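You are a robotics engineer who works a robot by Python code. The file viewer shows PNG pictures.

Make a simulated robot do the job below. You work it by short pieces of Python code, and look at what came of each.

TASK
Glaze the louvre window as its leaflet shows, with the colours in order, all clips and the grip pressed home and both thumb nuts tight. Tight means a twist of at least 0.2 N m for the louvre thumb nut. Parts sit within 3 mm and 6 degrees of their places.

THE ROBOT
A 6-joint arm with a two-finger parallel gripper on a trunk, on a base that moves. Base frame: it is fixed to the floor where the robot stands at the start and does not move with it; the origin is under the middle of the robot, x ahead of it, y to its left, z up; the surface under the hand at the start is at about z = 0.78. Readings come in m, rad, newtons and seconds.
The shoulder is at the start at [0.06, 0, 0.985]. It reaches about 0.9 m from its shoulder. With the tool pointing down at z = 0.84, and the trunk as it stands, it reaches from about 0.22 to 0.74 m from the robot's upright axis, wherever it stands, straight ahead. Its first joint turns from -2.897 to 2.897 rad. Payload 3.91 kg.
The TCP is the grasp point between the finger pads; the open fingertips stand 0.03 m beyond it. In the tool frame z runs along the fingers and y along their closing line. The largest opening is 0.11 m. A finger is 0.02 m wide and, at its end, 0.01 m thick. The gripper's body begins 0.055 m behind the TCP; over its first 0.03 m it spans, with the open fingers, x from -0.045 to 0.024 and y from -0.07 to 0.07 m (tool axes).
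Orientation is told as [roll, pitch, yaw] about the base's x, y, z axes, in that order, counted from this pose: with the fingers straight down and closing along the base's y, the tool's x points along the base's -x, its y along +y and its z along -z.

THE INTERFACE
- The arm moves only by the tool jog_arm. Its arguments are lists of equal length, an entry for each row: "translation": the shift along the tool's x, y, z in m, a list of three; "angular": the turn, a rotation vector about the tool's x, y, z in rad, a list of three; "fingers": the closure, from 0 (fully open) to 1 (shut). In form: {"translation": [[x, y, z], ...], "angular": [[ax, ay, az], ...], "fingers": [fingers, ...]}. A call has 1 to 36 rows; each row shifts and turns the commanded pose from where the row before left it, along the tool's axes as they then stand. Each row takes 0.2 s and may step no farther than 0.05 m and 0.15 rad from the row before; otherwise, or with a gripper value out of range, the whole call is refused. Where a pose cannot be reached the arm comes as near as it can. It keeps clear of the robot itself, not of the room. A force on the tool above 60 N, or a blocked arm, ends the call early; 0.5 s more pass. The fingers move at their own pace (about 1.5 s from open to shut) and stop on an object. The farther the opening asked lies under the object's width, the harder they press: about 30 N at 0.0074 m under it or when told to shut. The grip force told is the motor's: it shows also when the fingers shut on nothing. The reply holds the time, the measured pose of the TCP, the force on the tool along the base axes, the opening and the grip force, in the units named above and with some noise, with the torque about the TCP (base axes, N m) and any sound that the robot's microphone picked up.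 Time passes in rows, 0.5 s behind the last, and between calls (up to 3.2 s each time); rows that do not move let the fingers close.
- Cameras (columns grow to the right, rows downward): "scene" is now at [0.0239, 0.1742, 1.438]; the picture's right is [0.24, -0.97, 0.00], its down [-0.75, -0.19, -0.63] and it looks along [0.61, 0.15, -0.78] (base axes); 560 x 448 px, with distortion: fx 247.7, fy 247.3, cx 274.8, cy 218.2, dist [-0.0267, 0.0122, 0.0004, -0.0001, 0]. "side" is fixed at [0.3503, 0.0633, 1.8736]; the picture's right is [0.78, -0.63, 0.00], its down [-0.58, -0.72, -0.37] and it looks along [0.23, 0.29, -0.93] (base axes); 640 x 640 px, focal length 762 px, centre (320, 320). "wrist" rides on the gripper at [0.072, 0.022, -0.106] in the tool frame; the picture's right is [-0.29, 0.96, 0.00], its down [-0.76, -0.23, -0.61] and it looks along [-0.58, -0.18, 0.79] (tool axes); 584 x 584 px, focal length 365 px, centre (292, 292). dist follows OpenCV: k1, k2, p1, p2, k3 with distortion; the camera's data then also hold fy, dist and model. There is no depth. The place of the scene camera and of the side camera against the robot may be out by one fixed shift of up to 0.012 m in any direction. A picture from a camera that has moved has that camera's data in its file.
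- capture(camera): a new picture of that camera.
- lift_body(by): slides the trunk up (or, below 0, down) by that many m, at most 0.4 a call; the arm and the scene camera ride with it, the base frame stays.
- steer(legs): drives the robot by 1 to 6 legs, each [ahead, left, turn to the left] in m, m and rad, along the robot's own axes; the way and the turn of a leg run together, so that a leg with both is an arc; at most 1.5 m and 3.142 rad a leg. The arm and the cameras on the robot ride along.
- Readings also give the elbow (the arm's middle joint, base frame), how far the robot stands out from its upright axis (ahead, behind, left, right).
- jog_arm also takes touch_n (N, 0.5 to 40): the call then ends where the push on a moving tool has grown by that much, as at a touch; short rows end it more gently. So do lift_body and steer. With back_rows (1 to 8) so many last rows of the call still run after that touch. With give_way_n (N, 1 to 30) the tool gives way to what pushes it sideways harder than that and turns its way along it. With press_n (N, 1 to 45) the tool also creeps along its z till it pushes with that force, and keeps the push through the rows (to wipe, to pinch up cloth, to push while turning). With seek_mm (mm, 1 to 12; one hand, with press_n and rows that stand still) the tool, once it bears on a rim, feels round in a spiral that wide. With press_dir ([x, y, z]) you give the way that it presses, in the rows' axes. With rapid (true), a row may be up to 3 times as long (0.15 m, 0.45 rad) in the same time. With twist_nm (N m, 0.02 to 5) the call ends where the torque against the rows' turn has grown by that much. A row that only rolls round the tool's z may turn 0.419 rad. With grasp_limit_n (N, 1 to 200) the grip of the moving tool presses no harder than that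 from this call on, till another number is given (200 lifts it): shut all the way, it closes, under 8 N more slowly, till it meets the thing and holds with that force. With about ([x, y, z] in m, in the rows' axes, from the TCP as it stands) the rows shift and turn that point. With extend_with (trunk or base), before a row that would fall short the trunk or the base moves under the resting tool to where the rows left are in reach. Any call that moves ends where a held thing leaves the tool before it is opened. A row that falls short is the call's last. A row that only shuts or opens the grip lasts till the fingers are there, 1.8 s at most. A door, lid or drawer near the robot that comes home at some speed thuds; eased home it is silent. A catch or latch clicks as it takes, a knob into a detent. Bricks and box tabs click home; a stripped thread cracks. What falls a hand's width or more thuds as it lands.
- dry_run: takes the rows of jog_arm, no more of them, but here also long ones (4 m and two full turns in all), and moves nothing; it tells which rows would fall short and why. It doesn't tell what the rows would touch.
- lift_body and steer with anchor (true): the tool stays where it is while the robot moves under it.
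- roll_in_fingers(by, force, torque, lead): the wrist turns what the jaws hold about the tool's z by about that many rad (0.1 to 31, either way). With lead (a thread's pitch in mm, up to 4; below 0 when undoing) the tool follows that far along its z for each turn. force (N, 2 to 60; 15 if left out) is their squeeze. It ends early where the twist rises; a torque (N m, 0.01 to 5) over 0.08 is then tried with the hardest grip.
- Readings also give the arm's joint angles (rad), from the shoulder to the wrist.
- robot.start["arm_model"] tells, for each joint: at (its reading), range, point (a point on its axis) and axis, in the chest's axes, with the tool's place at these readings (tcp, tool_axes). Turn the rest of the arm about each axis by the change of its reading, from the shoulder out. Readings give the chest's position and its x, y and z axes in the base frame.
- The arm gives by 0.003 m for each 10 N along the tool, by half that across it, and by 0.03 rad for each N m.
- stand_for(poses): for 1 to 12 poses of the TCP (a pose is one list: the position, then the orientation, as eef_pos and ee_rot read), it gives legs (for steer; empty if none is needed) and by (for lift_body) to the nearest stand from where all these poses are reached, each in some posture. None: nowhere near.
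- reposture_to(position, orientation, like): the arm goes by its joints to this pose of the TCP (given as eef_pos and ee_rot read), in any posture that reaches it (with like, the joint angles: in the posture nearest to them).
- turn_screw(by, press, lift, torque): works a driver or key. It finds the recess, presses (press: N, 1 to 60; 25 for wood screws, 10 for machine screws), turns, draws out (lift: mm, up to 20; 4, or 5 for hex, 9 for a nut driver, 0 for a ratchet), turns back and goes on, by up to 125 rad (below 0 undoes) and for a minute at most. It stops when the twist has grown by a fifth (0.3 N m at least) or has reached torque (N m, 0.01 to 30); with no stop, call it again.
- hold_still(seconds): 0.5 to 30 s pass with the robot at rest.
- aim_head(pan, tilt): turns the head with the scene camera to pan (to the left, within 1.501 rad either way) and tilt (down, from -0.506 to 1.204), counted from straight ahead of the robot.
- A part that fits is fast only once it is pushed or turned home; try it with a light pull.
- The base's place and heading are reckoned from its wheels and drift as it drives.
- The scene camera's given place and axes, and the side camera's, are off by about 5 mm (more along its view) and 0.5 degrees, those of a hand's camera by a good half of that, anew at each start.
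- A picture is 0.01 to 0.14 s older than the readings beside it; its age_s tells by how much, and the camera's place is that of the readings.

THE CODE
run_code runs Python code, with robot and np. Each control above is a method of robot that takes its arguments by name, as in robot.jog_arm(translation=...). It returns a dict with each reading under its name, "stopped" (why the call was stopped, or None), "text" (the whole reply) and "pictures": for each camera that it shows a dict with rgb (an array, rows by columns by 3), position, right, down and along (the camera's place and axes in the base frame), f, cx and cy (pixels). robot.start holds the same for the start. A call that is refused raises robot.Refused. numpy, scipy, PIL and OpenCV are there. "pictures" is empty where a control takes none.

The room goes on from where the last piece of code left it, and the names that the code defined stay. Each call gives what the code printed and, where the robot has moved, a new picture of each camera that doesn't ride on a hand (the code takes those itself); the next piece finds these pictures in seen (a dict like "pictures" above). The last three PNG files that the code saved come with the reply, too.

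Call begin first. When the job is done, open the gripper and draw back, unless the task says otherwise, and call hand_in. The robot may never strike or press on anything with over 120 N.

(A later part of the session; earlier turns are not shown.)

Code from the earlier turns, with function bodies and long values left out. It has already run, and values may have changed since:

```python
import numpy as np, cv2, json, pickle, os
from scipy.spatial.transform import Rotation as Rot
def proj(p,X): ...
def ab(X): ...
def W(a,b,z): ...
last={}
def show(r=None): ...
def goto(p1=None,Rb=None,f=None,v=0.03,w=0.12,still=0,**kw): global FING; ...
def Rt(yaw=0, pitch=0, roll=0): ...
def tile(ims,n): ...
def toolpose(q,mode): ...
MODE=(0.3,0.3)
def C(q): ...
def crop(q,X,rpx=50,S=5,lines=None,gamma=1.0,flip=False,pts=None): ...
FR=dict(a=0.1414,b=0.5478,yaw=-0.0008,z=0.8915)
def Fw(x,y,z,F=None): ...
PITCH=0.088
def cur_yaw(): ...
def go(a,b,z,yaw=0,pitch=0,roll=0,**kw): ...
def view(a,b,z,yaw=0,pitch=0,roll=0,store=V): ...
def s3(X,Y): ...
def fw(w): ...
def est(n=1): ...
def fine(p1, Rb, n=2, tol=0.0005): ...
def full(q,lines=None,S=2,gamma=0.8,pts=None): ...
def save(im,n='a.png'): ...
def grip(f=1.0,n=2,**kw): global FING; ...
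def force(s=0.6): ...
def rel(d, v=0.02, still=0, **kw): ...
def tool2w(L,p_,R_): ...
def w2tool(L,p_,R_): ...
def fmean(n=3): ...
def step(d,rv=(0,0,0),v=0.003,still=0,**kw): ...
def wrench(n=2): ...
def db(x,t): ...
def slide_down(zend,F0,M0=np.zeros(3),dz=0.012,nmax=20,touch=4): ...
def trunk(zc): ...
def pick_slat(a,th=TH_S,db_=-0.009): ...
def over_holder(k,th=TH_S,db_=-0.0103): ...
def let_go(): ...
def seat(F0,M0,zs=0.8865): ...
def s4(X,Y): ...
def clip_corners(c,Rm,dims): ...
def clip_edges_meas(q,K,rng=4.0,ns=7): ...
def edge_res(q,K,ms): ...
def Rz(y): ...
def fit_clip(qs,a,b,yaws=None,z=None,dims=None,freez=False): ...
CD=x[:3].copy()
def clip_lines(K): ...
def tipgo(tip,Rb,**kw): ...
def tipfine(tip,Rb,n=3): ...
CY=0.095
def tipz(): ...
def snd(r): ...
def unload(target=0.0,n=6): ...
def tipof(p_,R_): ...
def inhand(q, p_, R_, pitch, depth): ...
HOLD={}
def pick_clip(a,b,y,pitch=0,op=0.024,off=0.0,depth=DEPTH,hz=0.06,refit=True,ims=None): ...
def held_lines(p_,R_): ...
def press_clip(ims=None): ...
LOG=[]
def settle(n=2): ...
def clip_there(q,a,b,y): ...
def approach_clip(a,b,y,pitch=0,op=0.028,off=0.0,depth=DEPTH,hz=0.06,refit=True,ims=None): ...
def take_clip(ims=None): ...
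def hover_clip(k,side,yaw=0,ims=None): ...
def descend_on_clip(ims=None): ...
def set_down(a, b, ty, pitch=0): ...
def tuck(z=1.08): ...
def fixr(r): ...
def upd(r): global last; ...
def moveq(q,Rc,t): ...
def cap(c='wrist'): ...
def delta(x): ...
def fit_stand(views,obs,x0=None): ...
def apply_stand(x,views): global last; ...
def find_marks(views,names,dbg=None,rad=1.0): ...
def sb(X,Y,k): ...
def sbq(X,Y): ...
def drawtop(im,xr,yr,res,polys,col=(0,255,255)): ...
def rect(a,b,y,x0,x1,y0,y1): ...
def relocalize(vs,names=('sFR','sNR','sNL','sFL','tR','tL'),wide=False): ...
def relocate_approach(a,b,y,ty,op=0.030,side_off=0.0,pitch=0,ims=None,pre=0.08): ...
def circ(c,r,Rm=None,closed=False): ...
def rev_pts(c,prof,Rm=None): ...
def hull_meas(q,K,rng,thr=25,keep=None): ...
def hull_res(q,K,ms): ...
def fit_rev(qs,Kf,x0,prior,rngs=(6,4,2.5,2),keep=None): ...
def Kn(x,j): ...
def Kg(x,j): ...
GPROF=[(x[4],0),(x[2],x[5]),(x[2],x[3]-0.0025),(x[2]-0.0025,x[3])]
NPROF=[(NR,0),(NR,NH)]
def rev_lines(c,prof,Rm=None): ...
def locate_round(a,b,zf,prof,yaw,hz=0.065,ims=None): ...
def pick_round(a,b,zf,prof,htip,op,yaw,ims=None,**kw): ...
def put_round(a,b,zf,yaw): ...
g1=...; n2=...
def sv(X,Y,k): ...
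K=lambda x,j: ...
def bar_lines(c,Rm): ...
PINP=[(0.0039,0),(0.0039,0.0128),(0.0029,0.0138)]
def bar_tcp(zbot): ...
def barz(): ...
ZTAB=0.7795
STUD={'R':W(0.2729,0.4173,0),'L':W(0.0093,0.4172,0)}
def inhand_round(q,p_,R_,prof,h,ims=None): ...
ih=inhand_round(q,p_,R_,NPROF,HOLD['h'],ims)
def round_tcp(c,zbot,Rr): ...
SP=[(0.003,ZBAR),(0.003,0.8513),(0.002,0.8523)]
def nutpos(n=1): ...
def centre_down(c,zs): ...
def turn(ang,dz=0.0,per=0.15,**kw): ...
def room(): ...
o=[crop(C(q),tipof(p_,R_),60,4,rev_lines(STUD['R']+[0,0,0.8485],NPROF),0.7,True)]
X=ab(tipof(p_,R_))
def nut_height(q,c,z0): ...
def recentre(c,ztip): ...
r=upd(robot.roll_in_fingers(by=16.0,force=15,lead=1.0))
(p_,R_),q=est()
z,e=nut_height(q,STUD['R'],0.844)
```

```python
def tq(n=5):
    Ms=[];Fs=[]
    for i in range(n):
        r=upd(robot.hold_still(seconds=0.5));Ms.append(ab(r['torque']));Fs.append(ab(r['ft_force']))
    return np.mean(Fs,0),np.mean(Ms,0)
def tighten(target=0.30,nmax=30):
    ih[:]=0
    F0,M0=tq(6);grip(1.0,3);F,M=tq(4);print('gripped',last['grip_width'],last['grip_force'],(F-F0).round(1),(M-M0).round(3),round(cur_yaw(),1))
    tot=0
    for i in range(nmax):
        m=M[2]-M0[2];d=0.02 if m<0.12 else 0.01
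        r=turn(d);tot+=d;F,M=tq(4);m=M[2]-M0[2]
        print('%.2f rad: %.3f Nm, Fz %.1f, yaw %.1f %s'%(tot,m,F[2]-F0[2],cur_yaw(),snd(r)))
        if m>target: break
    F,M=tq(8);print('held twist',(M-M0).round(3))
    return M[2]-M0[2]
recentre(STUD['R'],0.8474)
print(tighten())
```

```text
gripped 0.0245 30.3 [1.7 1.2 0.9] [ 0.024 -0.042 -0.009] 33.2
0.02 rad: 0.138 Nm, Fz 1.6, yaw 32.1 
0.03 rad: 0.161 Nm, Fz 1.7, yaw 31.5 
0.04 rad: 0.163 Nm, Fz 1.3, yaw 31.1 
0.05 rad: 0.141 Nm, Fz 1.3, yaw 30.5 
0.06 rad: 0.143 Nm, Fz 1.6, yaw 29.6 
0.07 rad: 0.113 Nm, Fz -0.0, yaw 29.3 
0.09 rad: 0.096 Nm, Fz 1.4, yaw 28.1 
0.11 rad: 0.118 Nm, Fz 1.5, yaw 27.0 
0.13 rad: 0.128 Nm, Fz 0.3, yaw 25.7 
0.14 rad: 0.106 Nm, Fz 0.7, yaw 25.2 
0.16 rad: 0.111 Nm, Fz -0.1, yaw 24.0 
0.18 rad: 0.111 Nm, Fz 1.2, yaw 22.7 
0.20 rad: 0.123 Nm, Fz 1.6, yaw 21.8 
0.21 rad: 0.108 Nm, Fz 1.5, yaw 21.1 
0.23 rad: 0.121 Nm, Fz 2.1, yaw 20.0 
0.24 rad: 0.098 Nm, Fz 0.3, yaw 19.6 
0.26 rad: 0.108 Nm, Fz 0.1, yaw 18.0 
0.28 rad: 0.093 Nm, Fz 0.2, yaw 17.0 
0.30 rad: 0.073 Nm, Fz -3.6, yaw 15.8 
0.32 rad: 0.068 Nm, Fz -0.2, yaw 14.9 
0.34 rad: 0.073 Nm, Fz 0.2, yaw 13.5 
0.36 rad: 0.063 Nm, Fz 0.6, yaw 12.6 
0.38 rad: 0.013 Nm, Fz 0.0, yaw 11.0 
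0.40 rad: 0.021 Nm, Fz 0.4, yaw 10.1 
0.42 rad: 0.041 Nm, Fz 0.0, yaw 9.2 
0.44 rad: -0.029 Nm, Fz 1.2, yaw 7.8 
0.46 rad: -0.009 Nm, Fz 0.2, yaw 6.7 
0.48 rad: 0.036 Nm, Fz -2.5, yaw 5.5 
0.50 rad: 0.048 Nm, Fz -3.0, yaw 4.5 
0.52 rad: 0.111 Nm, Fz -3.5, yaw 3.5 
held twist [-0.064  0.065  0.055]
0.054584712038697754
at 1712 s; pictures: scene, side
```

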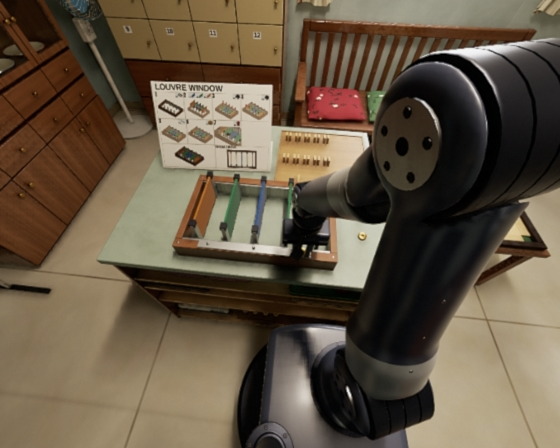

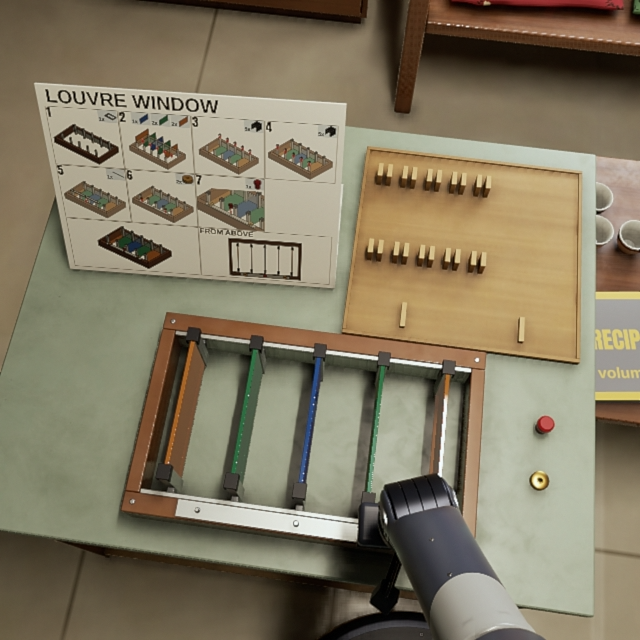

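```python
L_=[r for r in LOG if r['time']>1629]
for r in L_[:26]+L_[-50:]:
    print(r['time'],round(ab(r['torque'])[2],2),r['grip_width'],r['grip_force'],r['joint angles'][6],'J' if 'joints allow' in r['text'] else '',end=' | ')
print([l for r in LOG for l in r['text'].split('\n') if l.startswith('heard')])
```

```text
1629.2 0.01 0.0397 0.1 -0.213  | 1630.5 0.0 0.0245 30.2 -0.22 J | 1631.0 -0.02 0.0245 30.0 -0.22  | 1631.5 -0.0 0.0245 30.3 -0.22  | 1632.0 0.02 0.0245 30.3 -0.22  | 1632.6 0.01 0.0245 30.3 -0.22  | 1633.0 0.29 0.0245 29.8 -0.204 J | 1633.5 0.23 0.0245 30.2 -0.201  | 1634.0 0.14 0.0245 30.8 -0.197  | 1634.5 0.12 0.0245 29.9 -0.197  | 1635.0 0.11 0.0245 30.0 -0.195  | 1635.5 0.25 0.0245 30.3 -0.188 J | 1636.0 0.24 0.0245 29.8 -0.185  | 1636.5 0.21 0.0245 29.7 -0.183  | 1637.0 0.11 0.0245 30.0 -0.182  | 1637.5 0.13 0.0245 30.1 -0.182  | 1637.8 0.26 0.0245 29.4 -0.182 J | 1638.3 0.25 0.0245 29.3 -0.18  | 1638.8 0.18 0.0245 30.0 -0.178  | 1639.3 0.14 0.0245 30.4 -0.176  | 1639.8 0.13 0.0245 29.9 -0.175  | 1640.1 0.28 0.0245 30.0 -0.173 J | 1640.6 0.2 0.0245 29.9 -0.171  | 1641.1 0.15 0.0245 29.9 -0.169  | 1641.6 0.15 0.0245 29.6 -0.168  | 1642.2 0.11 0.0245 29.9 -0.166  | 1686.8 0.09 0.0246 29.8 0.141  | 1687.3 0.07 0.0246 30.0 0.141  | 1687.8 0.09 0.0244 30.6 0.171 J | 1688.3 0.06 0.0244 30.0 0.173  | 1688.8 0.01 0.0244 30.0 0.173  | 1689.3 0.03 0.0244 30.5 0.173  | 1689.8 0.0 0.0244 29.7 0.173  | 1690.3 0.06 0.0242 29.9 0.188 J | 1690.8 0.08 0.0242 29.9 0.19  | 1691.3 0.01 0.0242 30.0 0.19  | 1691.8 0.01 0.0242 30.1 0.19  | 1692.3 0.03 0.0242 29.4 0.19  | 1692.8 0.08 0.0242 30.1 0.209 J | 1693.3 0.05 0.0241 29.9 0.211  | 1693.8 0.04 0.0241 29.9 0.211  | 1694.3 0.08 0.0241 30.1 0.211  | 1694.8 0.04 0.0241 29.9 0.211  | 1695.2 -0.01 0.0242 30.3 0.236 J | 1695.7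 0.01 0.0242 30.0 0.237  | 1696.2 -0.02 0.0242 29.8 0.236  | 1696.7 -0.04 0.0242 30.4 0.236  | 1697.2 -0.02 0.0242 29.9 0.234  | 1697.8 0.06 0.0241 29.9 0.253 J | 1698.3 0.04 0.0241 30.0 0.255  | 1698.8 -0.01 0.0241 30.0 0.255  | 1699.3 0.03 0.0241 30.0 0.257  | 1699.8 -0.05 0.0241 29.8 0.257  | 1700.3 0.14 0.0241 30.2 0.272 J | 1700.8 0.08 0.0238 29.9 0.274  | 1701.3 0.01 0.0238 29.8 0.274  | 1701.8 0.08 0.0238 30.5 0.274  | 1702.3 0.02 0.0238 30.0 0.274  | 1703.4 0.24 0.0238 30.3 0.288 J | 1703.9 0.08 0.0238 30.3 0.288  | 1704.4 -0.0 0.0238 29.4 0.288  | 1704.9 0.06 0.0238 29.8 0.288  | 1705.5 0.1 0.0238 30.0 0.288  | 1705.9 0.21 0.0238 30.0 0.293 J | 1706.4 0.18 0.0238 29.4 0.295  | 1706.9 0.14 0.0238 29.9 0.297  | 1707.4 0.11 0.0238 29.8 0.298  | 1707.9 0.06 0.0238 30.0 0.298  | 1708.4 0.07 0.0238 30.2 0.298  | 1708.9 0.06 0.0238 30.1 0.298  | 1709.4 0.07 0.0238 30.5 0.298  | 1709.9 0.04 0.0238 30.0 0.298  | 1710.5 0.08 0.0238 29.6 0.298  | 1711.0 0.08 0.0238 29.9 0.298  | 1711.5 0.06 0.0238 30.0 0.298  | 1712.0 0.07 0.0238 30.1 0.298  | ['heard: snap', 'heard: snap', 'heard: snap', 'heard: snap', 'heard: snap', 'heard: snap', 'heard: snap', 'heard: snap', 'heard: snap']
at 1712 s; pictures: none, as the robot has not moved
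```

```python
grip(fw(0.036),3);turn(-1.0,per=0.25);recentre(STUD['R'],0.8470)
r=upd(robot.roll_in_fingers(by=1.5,force=30,torque=0.33,lead=1.0));print(snd(r));show()
FING=fw(last['grip_width'])
```

```text
fingers rolled: 0.367 | strokes: 2 | stopped: the twist at the wrist rose to the torque asked for
t1730 abz [0.2719 0.4168 0.8774] rpy [ -0.3   0.6 122.6] F [0.4 0.4 0.2] M [ 0.05  0.02 -0.01] w 0.0392 0.0 stop the twist at the wrist rose to the torque asked for mean force: [0.18, -0.26, 0.41] | fingers rolled: 0.367 | strokes: 2 | stopped: the twist at the wrist rose to the torque asked for
at 1730 s; pictures: scene, side
```

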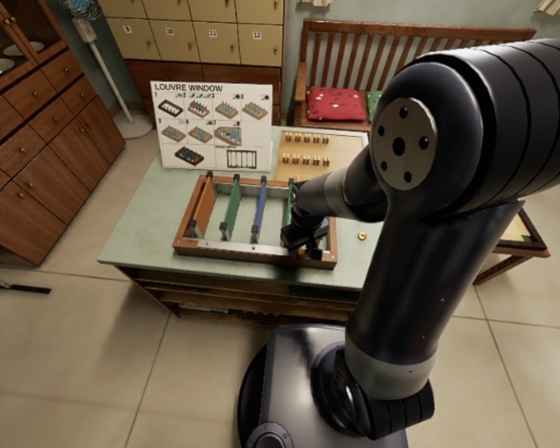

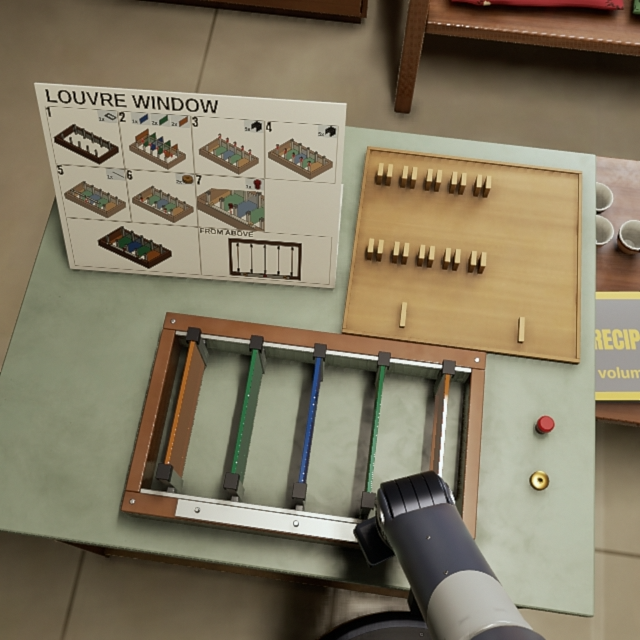

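```python
rel([0,0,0.025],v=0.005);rel([0,0,0.06],v=0.015)
ims=[]
go(0.45,0.50,0.96,0,0)
pick_round(*n2,ZTAB,NPROF,0.0025,0.037,0,None)
(p_,R_),q=est();ih=inhand_round(q,p_,R_,NPROF,HOLD['h'],ims)
rel([0,0,0.11],v=0.02)
c=ab(STUD['L']);go(0.2,0.43,0.965,80,0);Rr=Rt(178,0);go(c[0],c[1],0.96,178,0,still=2)
goto(round_tcp(STUD['L'],0.890,Rr),Rr,v=0.008,still=2);(p_,R_),q=fine(round_tcp(STUD['L'],0.890,Rr),Rr,3);show()
ims.append(crop(C(q),STUD['L']+[0,0,0.865],55,4,rev_lines(STUD['L'],SP),0.7,True))
centre_down(STUD['L'],[0.881,0.872,0.865,0.860,0.856])
F0,M0=wrench(3)
for i in range(14):
    r=step([0,0,-0.001],v=0.001);F,M=wrench(1);F-=F0;M-=M0
    print(nutpos(),F.round(1),M.round(2),snd(r))
    if F[2]>3: break
    c=np.clip(db(F,0.35)*0.0002,-0.0005,0.0005)
    if np.abs(c[:2]).max()>0.00005: step([c[0],c[1],0])
(p_,R_),q=est();ims.append(crop(C(q),tipof(p_,R_),55,4,None,0.7,True));save(tile(ims,3))
```

```text
round [ 0.2 -0.6] [np.float64(0.3665611099061252), 74, 82]
held 0.025 29.8 [-0.   0.7  1.4] 0.0028
in hand [1.02 0.08] [np.float64(0.2742220716320585), 18, 19]
t1765 abz [0.0083 0.4162 0.9204] rpy [  0.3  -0.2 -91.8] F [-0.4  0.4 -0.7] M [-0.01 -0.    0.01] w 0.025 29.7 stop None joints allow a turn about the tool's z of: [5.061, -0.698]
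errs [[1.0, 0.1], [-0.1, -0.5], [-0.6, 1.3], [-0.4, -0.7], [0.0, -0.3], [0.4, -1.2]] [0.0089 0.4184 0.8555]
[0.0091 0.4182 0.8556] [ 0.1 -0.2 -0.2] [-0.01  0.01 -0.04] 
[0.0085 0.4175 0.8555] [-0.  -0.2  0.2] [0.05 0.01 0.  ] 
[0.0104 0.4182 0.8537] [0.3 0.  0.2] [ 0.03 -0.01 -0.04] 
[0.009  0.4181 0.8531] [-0.1 -0.5  0.5] [-0.01  0.01 -0.03] 
[0.0096 0.4172 0.8521] [-0.4 -0.   0.4] [ 0.02  0.02 -0.04] 
[0.0088 0.4171 0.8498] [-0.5 -0.6 -1.2] [-0.01  0.05 -0.01] 
[0.0088 0.4171 0.8498] [-0.7 -2.1 -0.9] [-0.02  0.02 -0.02] 
[0.0088 0.4171 0.8498] [-0.6  0.8  2.6] [-0.01  0.04 -0.04] 
[0.0089 0.4171 0.8498] [2.6 1.7 8.4] [-0.02  0.   -0.01]
at 1782 s; pictures: scene, side, a.png
```

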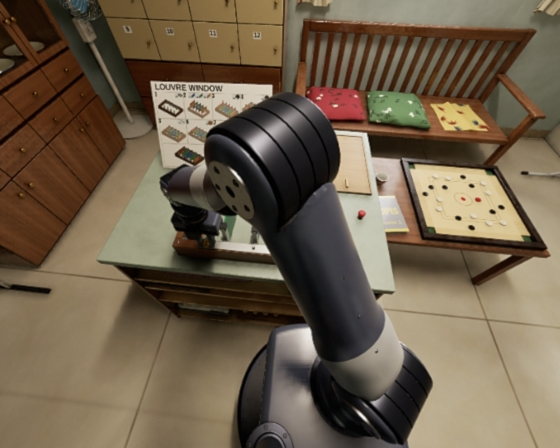

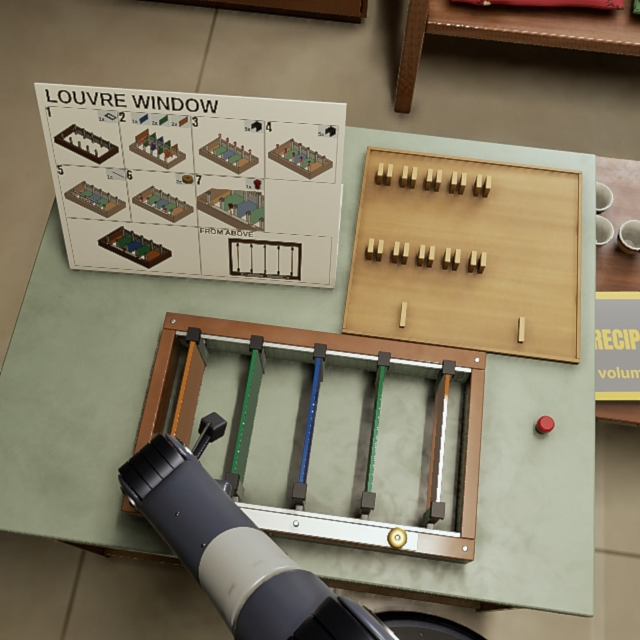

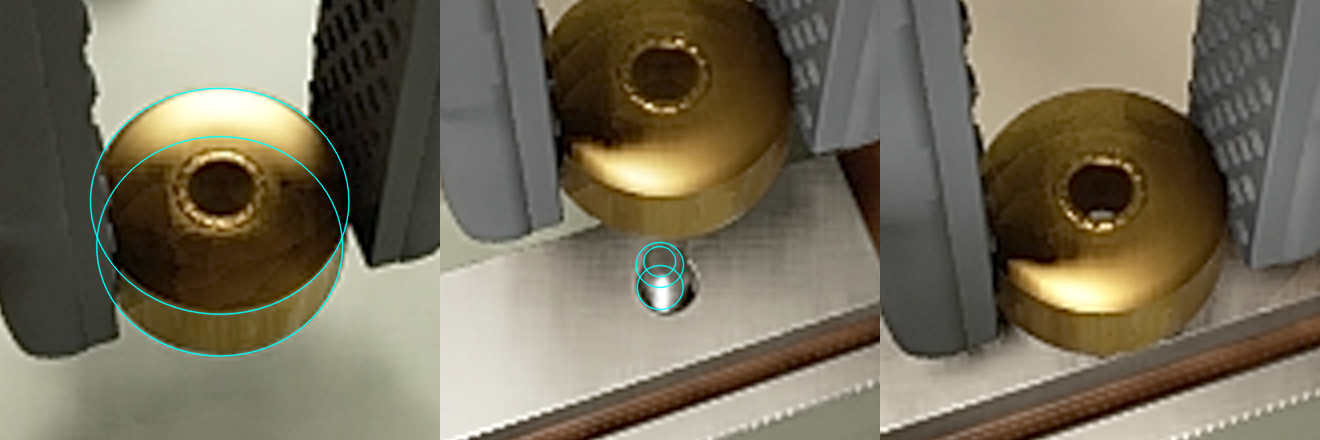

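```python
step([0.0002,0.0001,0.0009])
tot=0;bad=False
for i in range(6):
    r=turn(0.75,0.00012,twist_nm=0.12);tot+=0.75;F,M=wrench(1);F-=F0;M-=M0
    print(round(tot,2),nutpos(),F.round(1),M.round(2),snd(r),room(),round(cur_yaw()))
    if r['stopped']: bad=True;break
    c=np.clip(db(F,0.8)*0.00012,-0.0005,0.0005);dz=np.clip((F[2]-4)*0.00015,-0.0006,0.0006)
    step([c[0],c[1],dz])
if not bad:
    F=unload(-2.5);z1=nutpos();print(F,z1);print(unload(0),nutpos())
    assert F[2]<-1.4 and z1[2]<0.8502
    grip(fw(0.035),3);turn(-2.6,per=0.3);settle()
    recentre(STUD['L'],0.8518)
    r=upd(robot.roll_in_fingers(by=17.0,force=15,lead=1.0));print(snd(r));show()
    FING=fw(last['grip_width'])
    (p_,R_),q=est();z,e=nut_height(q,STUD['L'],0.8455);print(z,e,ab(tipof(p_,R_)))
    save(crop(C(q),tipof(p_,R_),60,4,rev_lines(STUD['L']+[0,0,z],NPROF),0.7,True))
```

```text
0.75 [0.0087 0.4168 0.85  ] [-1.1  1.9  2.3] [-0.02 -0.03  0.04]  [4.363, -1.571] 135
1.5 [0.0092 0.4165 0.8501] [-0.9  1.6  2.5] [ 0.   -0.    0.01]  [3.665, -2.269] 92
2.25 [0.0091 0.4164 0.8499] [ 0.1 -1.9  5. ] [ 0.   -0.02 -0.06]  [2.967, -2.967] 49
3.0 [0.01   0.4165 0.8499] [ 3.  -1.8  5.6] [-0.    0.04 -0.01]  [2.094, -3.665] 6
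3.75 [0.0098 0.4168 0.8496] [ 0.2  1.8 -0.4] [ 0.07  0.   -0.03]  [1.396, -4.538] -37
4.5 [0.0089 0.4172 0.8492] [-3.3  0.2  4.2] [-0.04 -0.03  0.02]  [0.698, -5.236] -80
[-0.2682 -3.0771 -2.0112] [0.0088 0.4172 0.8492]
[2.7616 2.4436 1.9718] [0.0086 0.4171 0.849 ]
fingers rolled: 17.0 | strokes: 7
t1871 abz [0.0078 0.4167 0.8801] rpy [ 0.3 -0.3 85. ] F [-0.6 -0.1 -0.2] M [-0.04  0.02 -0.02] w 0.0401 0.0 stop None mean force: [0.04, 0.44, -0.1] | fingers rolled: 17.0 | strokes: 7
0.8448211076074809 [np.float64(0.7017734621846337), 9, 16] [0.0078 0.4168 0.8498]
at 1871 s; pictures: scene, side, a.png
```

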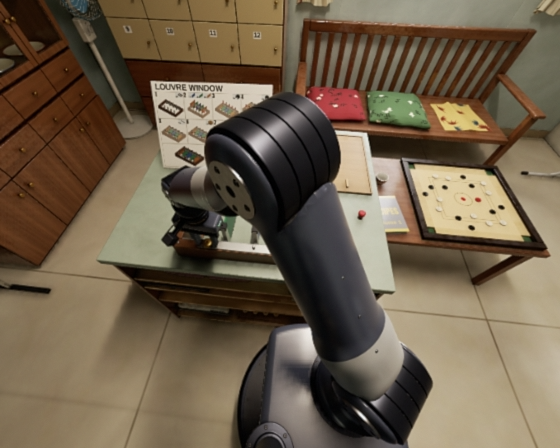

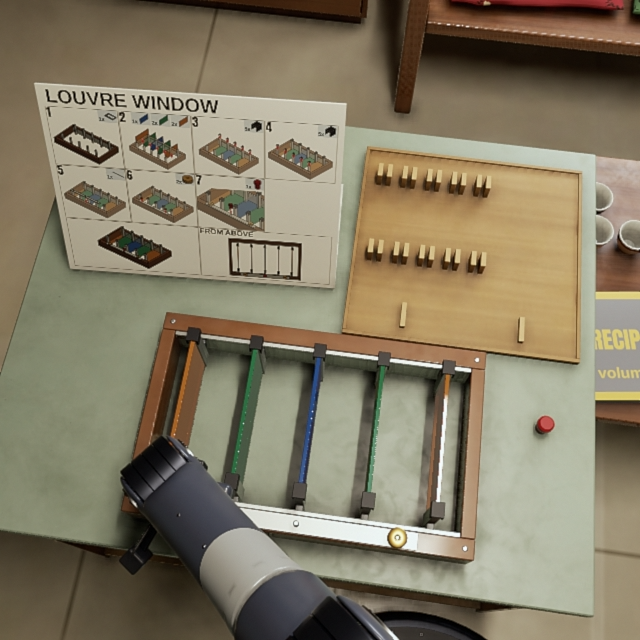

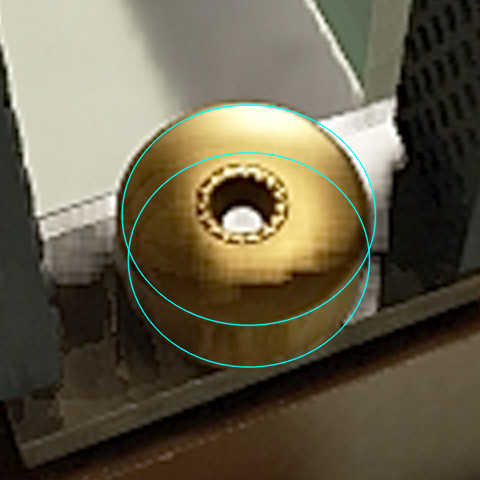

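```python
recentre(STUD['L'],0.8480)
r=upd(robot.roll_in_fingers(by=12.0,force=15,lead=1.0));print(snd(r));show()
FING=fw(last['grip_width'])
recentre(STUD['L'],0.8472)
r=upd(robot.roll_in_fingers(by=1.5,force=30,torque=0.33,lead=1.0));print(snd(r));show()
FING=fw(last['grip_width'])
(p_,R_),q=est();z,e=nut_height(q,STUD['L'],0.845);print(z,e,ab(tipof(p_,R_)))
save(crop(C(q),tipof(p_,R_),60,4,rev_lines(STUD['L']+[0,0,z],NPROF),0.7,True))
```

```text
fingers rolled: 4.102 | strokes: 5 | stopped: it turns too hard, or the strokes slip, at about 0.28 N m
t1904 abz [0.0089 0.4176 0.878 ] rpy [ -0.1  -0.3 128.1] F [ 0.3  0.3 -0.9] M [-0.    0.03  0.03] w 0.0389 0.0 stop it turns too hard, or the strokes slip, at about 0.28 N m mean force: [-0.38, -0.18, -0.21] | fingers rolled: 4.102 | strokes: 5 | stopped: it turns too hard, or the strokes slip, at about 0.28 N m
fingers rolled: 0.646 | strokes: 2 | stopped: the twist at the wrist rose to the torque asked for
t1920 abz [0.0091 0.4178 0.8785] rpy [  0.    0.7 123.2] F [-0.5 -0.1 -0.1] M [0.02 0.01 0.02] w 0.0377 0.0 stop the twist at the wrist rose to the torque asked for mean force: [0.01, 0.23, -0.07] | fingers rolled: 0.646 | strokes: 2 | stopped: the twist at the wrist rose to the torque asked for
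0.8465451497528217 [np.float64(0.7015560714477539), 10, 19] [0.0089 0.4173 0.8483]
at 1920 s; pictures: scene, side, a.png
```

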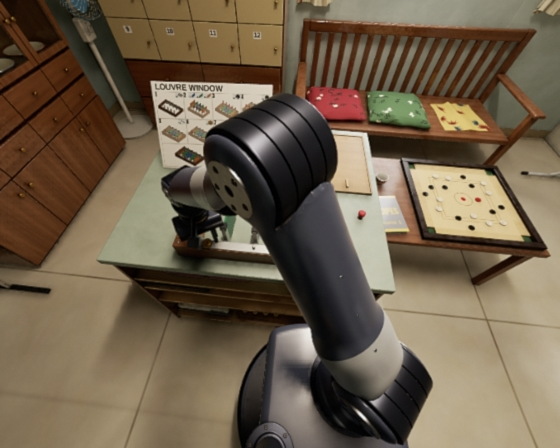

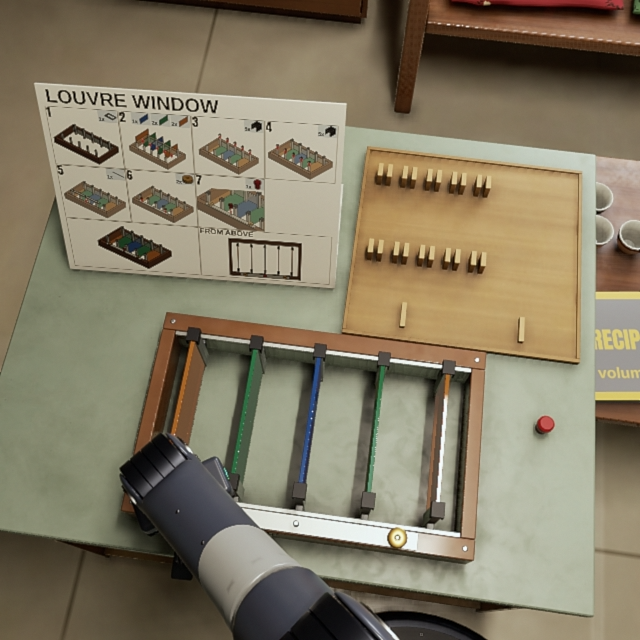

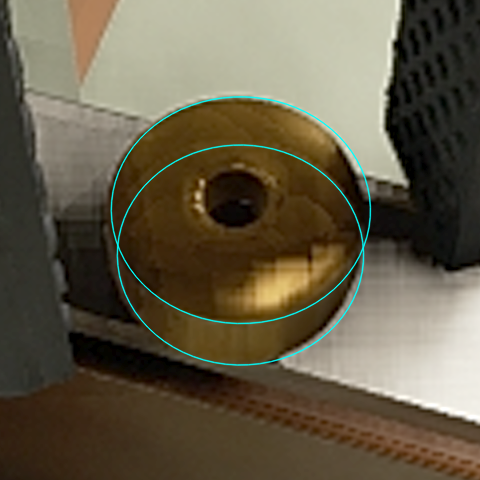

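```python
def twist_test():
    ih[:]=0;grip(1.0,3);_,M0=tq(4);y0=cur_yaw()
    r=turn(0.12,per=0.01,twist_nm=0.27);m=ab(r['torque'])[2]-M0[2]
    print('turned %.1f deg, twist after the stop %.2f'%(y0-cur_yaw(),m),r['stopped'],snd(r)[-0:0])
    grip(fw(0.037),3)
recentre(STUD['L'],0.8474);twist_test()
rel([0,0,0.025],v=0.005);rel([0,0,0.06],v=0.015)
c=ab(STUD['R']);go(c[0],c[1],0.96,20,0,still=2);tipgo(STUD['R']+[0,0,0.87],Rt(20,0),v=0.008,still=2);recentre(STUD['R'],0.866)
r=step([0,0,-0.0186],v=0.002,touch_n=3);assert not r['stopped']
recentre(STUD['R'],0.8474);twist_test()
rel([0,0,0.025],v=0.005);rel([0,0,0.06],v=0.015);grip(0,3)
VP=[]
for v in [(0.14,0.40,0.945,10,30),(0.14,0.41,0.945,90,15),(0.14,0.41,0.945,-50,20),(0.14,0.405,0.945,45,20)]: view(*v,store=VP)
QP=[C(q) for q in VP]
K=lambda x,j:rev_pts(W(x[0],x[1],x[2])+x[3+3*j:6+3*j],PINP)
x,*e=fit_rev(QP,K,[0.1411,0.4176,0.8448]+[0]*12,[1]*3+[0.0005]*12,rngs=(5,3,2,2));print('pin',x[:3],e);PINW=W(*x[:3])
save(tile([crop(q,PINW+[0,0,0.007],30,5,rev_lines(PINW+x[3+3*j:6+3*j],PINP),0.7,True) for j,q in enumerate(QP)],4))
```

```text
turned 0.5 deg, twist after the stop 0.03 stopped in row 3: the torque grew by the amount asked; the commanded pose is now the measured one 
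turned 0.8 deg, twist after the stop -0.09 stopped in row 3: the torque grew by the amount asked; the commanded pose is now the measured one 
pin [0.1406 0.4188 0.8425] [np.float64(0.16219228717412093), 121, 144]
at 1963 s; pictures: scene, side, a.png
```

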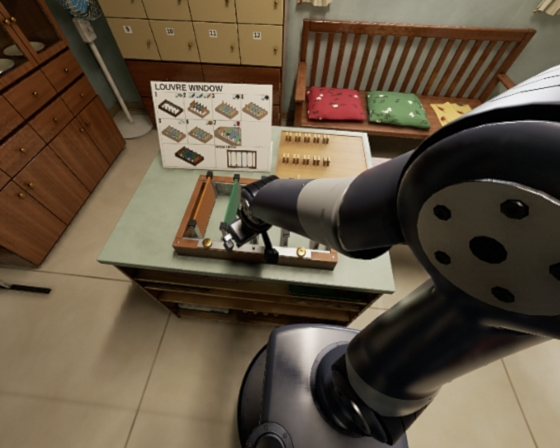

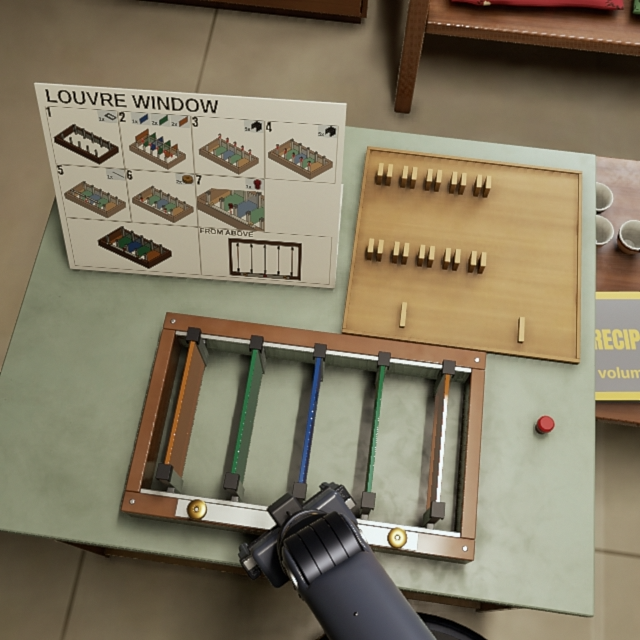

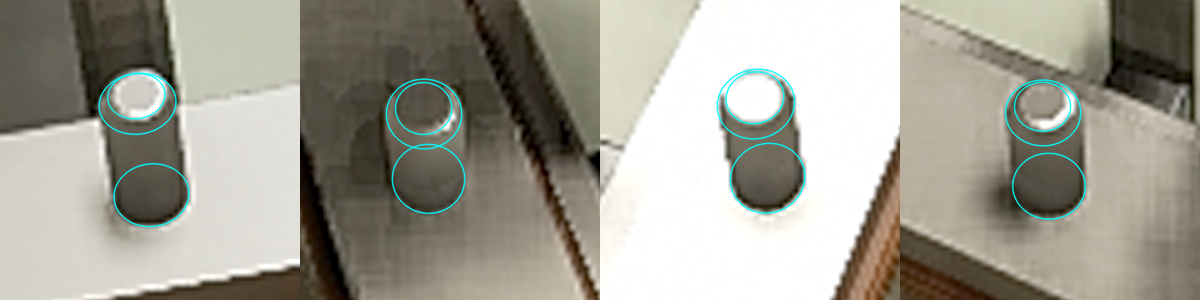

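```python
ims=[]
go(0.40,0.52,0.97,0,0)
pick_round(*g1,ZTAB,GPROF,0.013,0.036,0,None)
(p_,R_),q=est();ih=inhand_round(q,p_,R_,GPROF,HOLD['h'],ims)
rel([0,0,0.11],v=0.02)
PC=W(0.1407,0.4180,0);Rr=Rt(0,0)
go(0.1407,0.418,0.975,0,0,still=2)
goto(round_tcp(PC,0.890,Rr),Rr,v=0.008,still=2);(p_,R_),q=fine(round_tcp(PC,0.890,Rr),Rr,3);show()
ims.append(crop(C(q),PC+[0,0,0.875],55,4,rev_lines(PC+[0,0,0.844],PINP),0.7,True))
centre_down(PC,[0.883,0.876,0.870,0.865,0.861])
F0,M0=wrench(3)
for i in range(24):
    r=step([0,0,-0.001],v=0.001);s_=snd(r);F,M=wrench(1);F-=F0;M-=M0
    print(nutpos(),F.round(1),M.round(2),s_,snd(last))
    if F[2]>3: break
    c=np.clip(db(F,0.35)*0.0002,-0.0005,0.0005)
    if np.abs(c[:2]).max()>0.00005: step([c[0],c[1],0])
(p_,R_),q=est();ims.append(crop(C(q),tipof(p_,R_),55,4,None,0.7,True));save(tile(ims,3))
```

```text
round [-1.5 -1.1] [np.float64(0.615106737438304), 60, 98]
held 0.0223 30.3 [-0.2  0.4  0.5] 0.0129
in hand [1.03 0.02] [np.float64(0.13376171084311905), 14, 19]
t1993 abz [0.1408 0.4191 0.9332] rpy [ 0.2  0.  90. ] F [-0.2  0.5  0. ] M [ 0.03 -0.03 -0.01] w 0.0223 29.9 stop None joints allow a turn about the tool's z of: [2.269, -3.665]
errs [[-0.4, -0.7], [0.3, 0.1], [0.1, -0.8], [0.8, 1.3], [-0.9, 0.3], [-0.8, 0.1]] [0.1415 0.4179 0.8611]
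[0.141  0.418  0.8598] [0.  0.  0.3] [ 0.02 -0.01  0.01]  
[0.1413 0.4192 0.8582] [-0.2  0.   0.3] [0.01 0.01 0.01]  
[0.1419 0.4184 0.859 ] [0.7 0.6 2.1] [ 0.03 -0.03 -0.03]  
[0.142  0.4185 0.8589] [ 0.2 -0.3  4.8] [ 0.02 -0.04 -0.  ]
at 2004 s; pictures: scene, side, a.png
```

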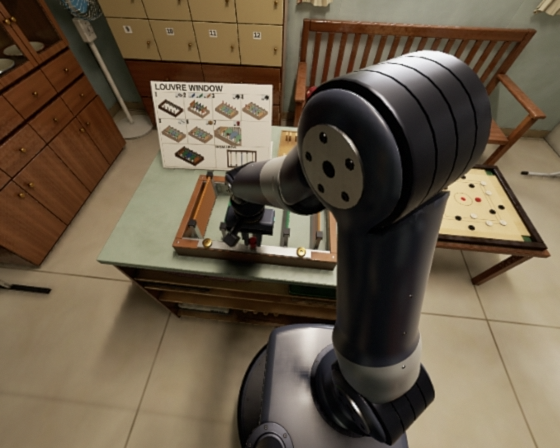

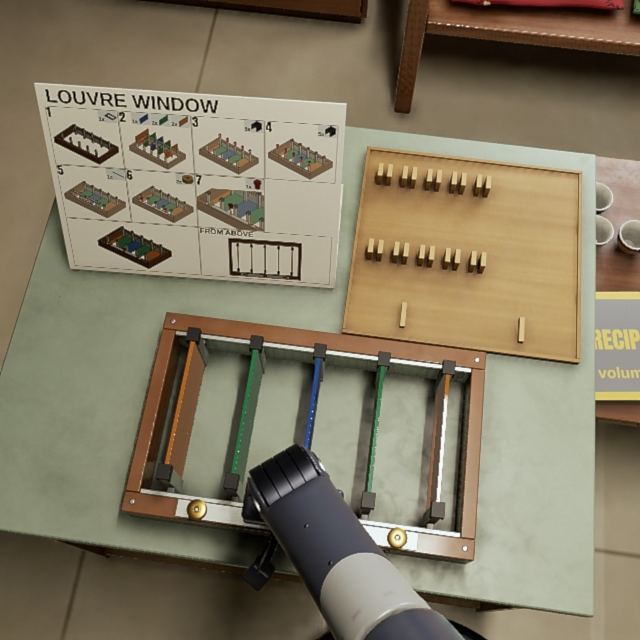

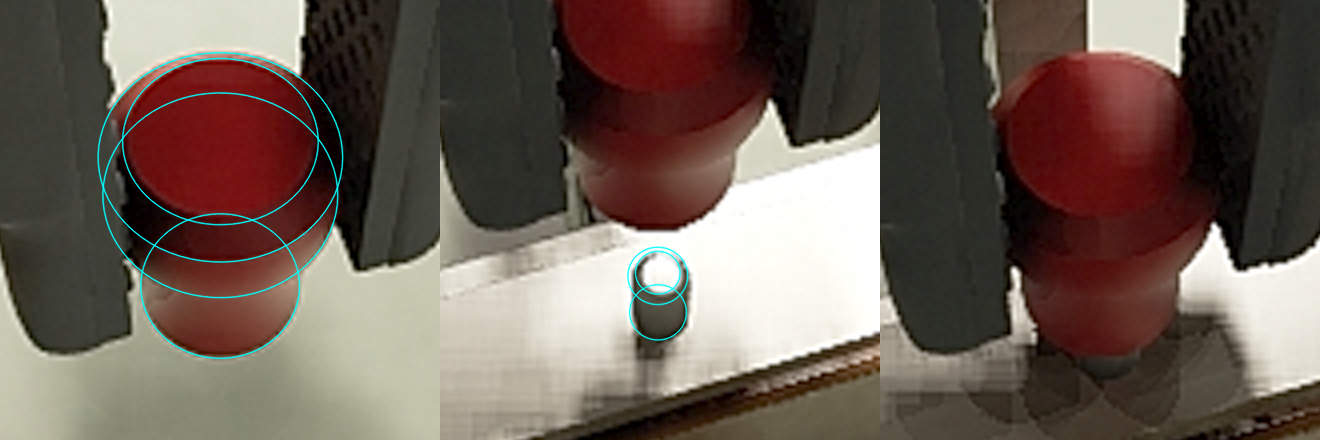

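```python
def pin_offset(q,p_,R_,gap):
    # pin's foot in the tool frame, gap below the grip's bottom; from the arc toward the camera
    Q=C(q);Rm=R_@np.diag([1,-1,-1]);zt=0.03+HOLD['h']+gap
    cen=proj(Q,p_+R_@np.array([ih[0],0,zt]))[0];xd=proj(Q,p_+R_@np.array([ih[0]+0.005,0,zt]))[0]-cen;xd/=np.linalg.norm(xd)
    x,*e=fit_rev([Q],lambda x,j:rev_pts(p_+R_@np.array([x[0],x[1],zt]),[(0.004,0)],Rm),[ih[0],0],[1,1],rngs=(4,3,2,2),keep=lambda i,x,n:n@xd>0.45)
    im=crop(Q,p_+R_@np.array([ih[0],0,zt-0.004]),28,12,[circ(p_+R_@np.array([ih[0],0,zt]),0.004,Rm,True),circ(p_+R_@np.array([ih[0],0,zt-gap]),0.0089,Rm,True)],0.6,True)
    return ab(R_@np.array([x[0]-ih[0],x[1],0])),e,im
d,e,im1=pin_offset(q,p_,R_,0.014);print(d*1000,e)
step([0,0,0.006],still=1);(p_,R_),q=est();X=nutpos();print(X)
d,e,im2=pin_offset(q,p_,R_,X[2]-0.8448);print(d*1000,e)
save(np.hstack([im1,im2]))
```

```text
[ 0. -0. -0.] [np.float64(8.271806125530277e-25), 2, 2]
[0.1409 0.4187 0.8644]
[ 0.0988 -1.3171  0.0016] [np.float64(0.021456702945117645), 5, 5]
at 2004 s; pictures: scene, side, a.png
```

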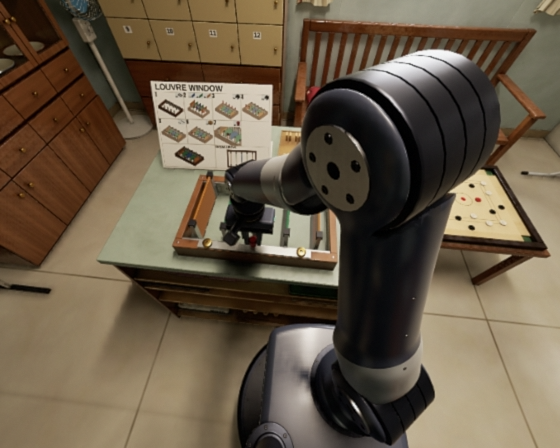

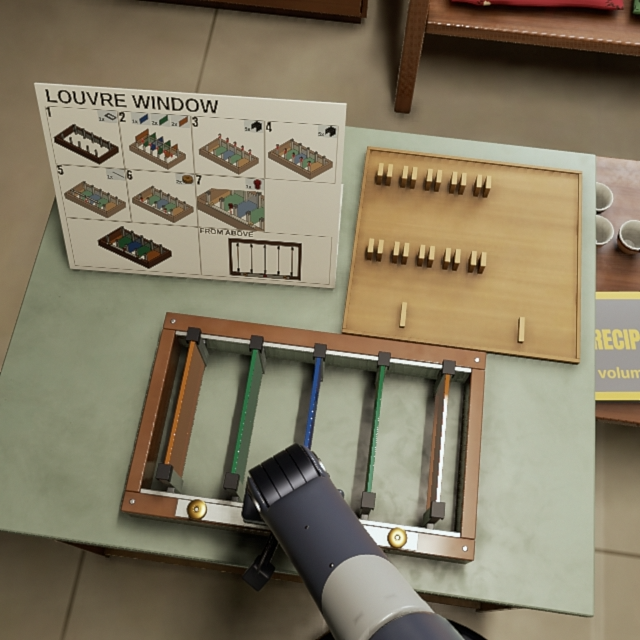

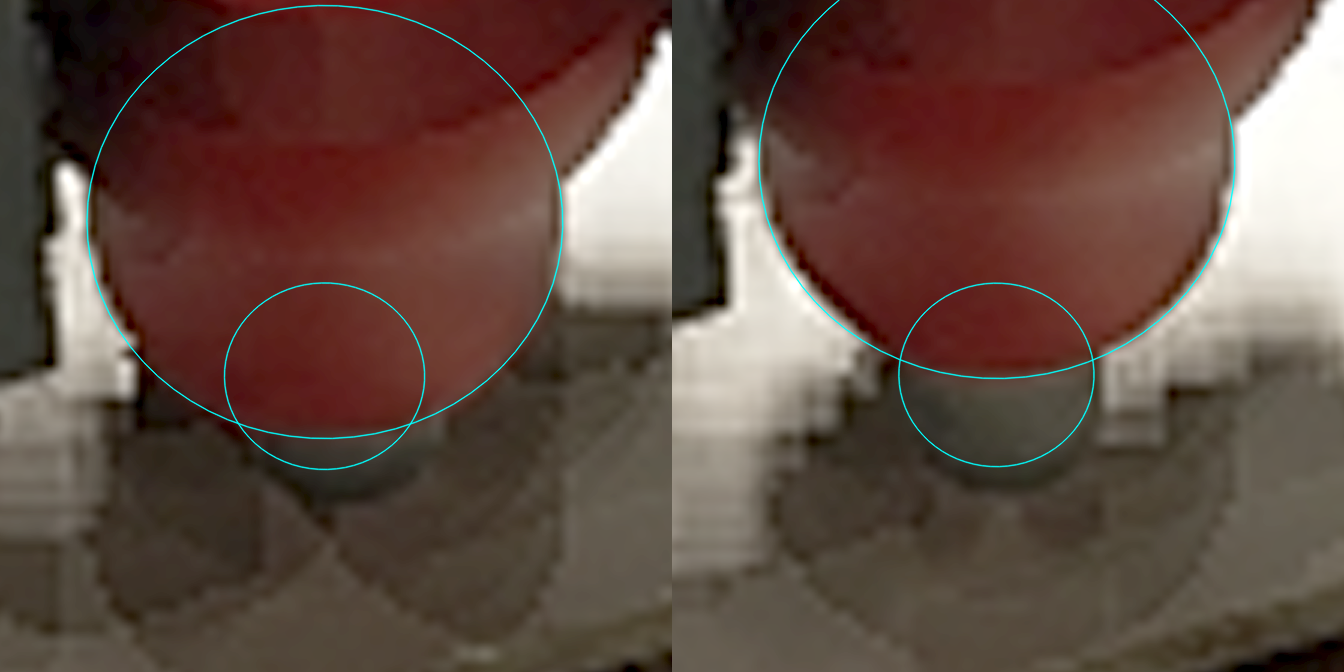

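```python
step([0.0002,-0.0013,-0.002],still=2);(p_,R_),q=est();X=nutpos();print(X)
d,e,im1=pin_offset(q,p_,R_,X[2]-0.8448);print(d*1000,e)
for i in range(26):
    r=step([0,0,-0.001],v=0.001);s_=snd(r);F,M=wrench(1);F-=F0;M-=M0
    print(nutpos(),F.round(1),M.round(2),s_,snd(last))
    if F[2]>3: break
    c=np.clip(db(F,0.35)*0.0002,-0.0005,0.0005)
    if np.abs(c[:2]).max()>0.00005: step([c[0],c[1],0])
(p_,R_),q=est();d,e,im2=pin_offset(q,p_,R_,max(0.001,nutpos()[2]-0.8448))
save(cv2.resize(np.hstack([im1,im2]),None,fx=0.7,fy=0.7))
```

```text
[0.1413 0.4179 0.8618]
[-0.2958 -0.9312  0.0021] [np.float64(0.06928714025483952), 7, 7]
[0.1406 0.4173 0.8606] [ 0.2 -0.   0.5] [-0.03 -0.03  0.02]  
[0.1403 0.4176 0.8596] [0.1 0.1 0. ] [-0.02 -0.05 -0.  ]  
[0.14   0.4173 0.8592] [-0.2  0.1  0.6] [ 0.01 -0.03  0.01]  
[0.1404 0.4168 0.858 ] [-0.1 -0.2  0.2] [ 0.02 -0.02  0.03]  
[0.141  0.417  0.8576] [-0.1 -0.3  0.6] [-0.01 -0.   -0.02]  
[0.1411 0.4168 0.856 ] [-0.8 -1.6  0.5] [-0.08  0.03  0.01]  
[0.141  0.4174 0.8538] [-0.9 -1.9  0. ] [-0.03  0.03  0.  ]  
[0.141  0.4172 0.8543] [-0.5 -0.9  0.4] [-0.01 -0.    0.02]  
[0.1419 0.417  0.852 ] [-0.7 -1.   0.1] [-0.08 -0.   -0.02]  
[0.1411 0.4169 0.851 ] [-0.3 -0.8  0.4] [-0.04 -0.01  0.01]  
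[0.1409 0.4172 0.8509] [-0.5 -0.2  0.1] [ 0.01 -0.02 -0.01]  
[0.1397 0.4156 0.849 ] [0.  0.1 0. ] [ 0.02 -0.01  0.04]  
[0.1397 0.4156 0.849 ] [0.2 0.3 0.4] [ 0.04 -0.04 -0.01]  
[0.1403 0.4164 0.8491] [-0.  -0.2  0.3] [-0.02 -0.02 -0.  ]  
[0.1418 0.416  0.8474] [-0.1 -0.3  0.2] [-0.01 -0.04 -0.02]  
[0.1402 0.4172 0.8461] [-0.8 -1.   0.7] [-0.05 -0.01 -0.02]  
[0.1409 0.4167 0.8452] [ 1.5 -1.4  1.7] [ 0.01 -0.03  0.01] heard: snap 
[0.1409 0.4168 0.8452] [ 3.1 -1.3  4.5] [-0.02 -0.04  0.01]
at 2029 s; pictures: scene, side, a.png
```

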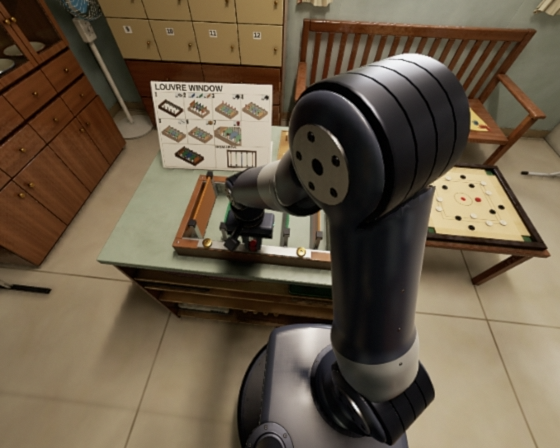

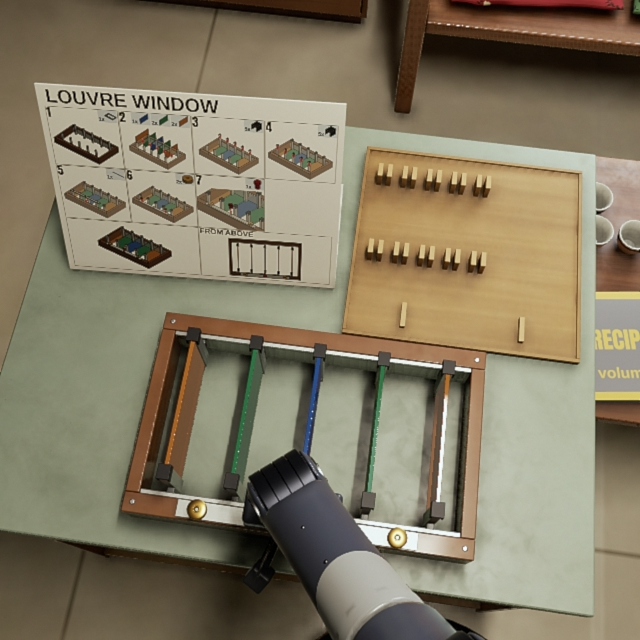

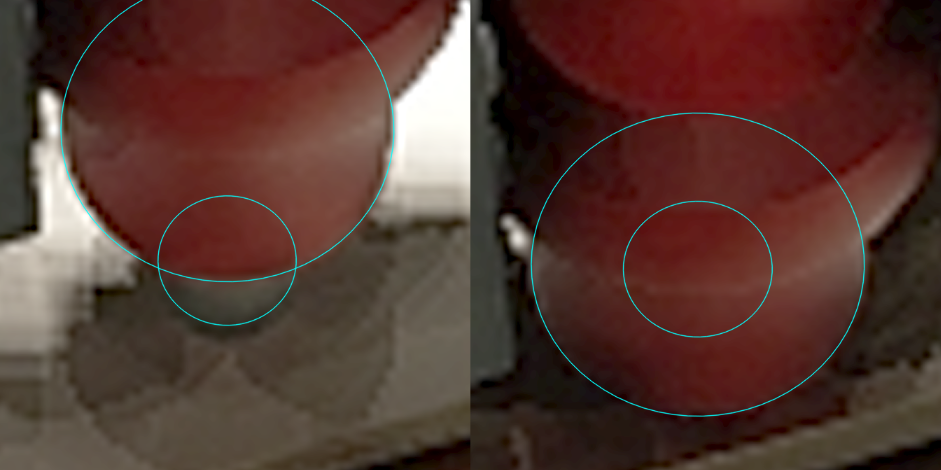

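```python
print(unload(10),nutpos());print(unload(-2.5),nutpos());print(unload(0),nutpos())
grip(fw(0.040),3);rel([0,0,0.03],v=0.005);rel([0,0,0.07],v=0.015);grip(0,3)
VF=[];o=[]
for side in(-1,1):
    for k in (range(5) if side<0 else range(4,-1,-1)):
        X=ab(Fw((k-2)*PITCH,side*CY,0));qq=[]
        for yw in (55,-15):
            qq.append(C(view(X[0],X[1],0.95,yw,15,store=VF)))
        c=Fw((k-2)*PITCH,side*CY,0.8950)
        o.append(crop(qq[0],c-[0,0,0.008],40,4,clip_lines(clip_corners(c,Rz(FR['yaw']),CD)),0.6,True))
        cv2.putText(o[-1],'NxF'[side+1]+str(k),(3,16),0,0.6,(255,255,0))
save(tile(o,5))
```

```text
[2.7674 0.1995 9.131 ] [0.1409 0.4168 0.8452]
[-0.5022  1.1427 -1.6398] [0.1409 0.4167 0.8452]
[-0.3333 -2.0182  1.6492] [0.141  0.4168 0.8452]
at 2101 s; pictures: scene, side, a.png
```

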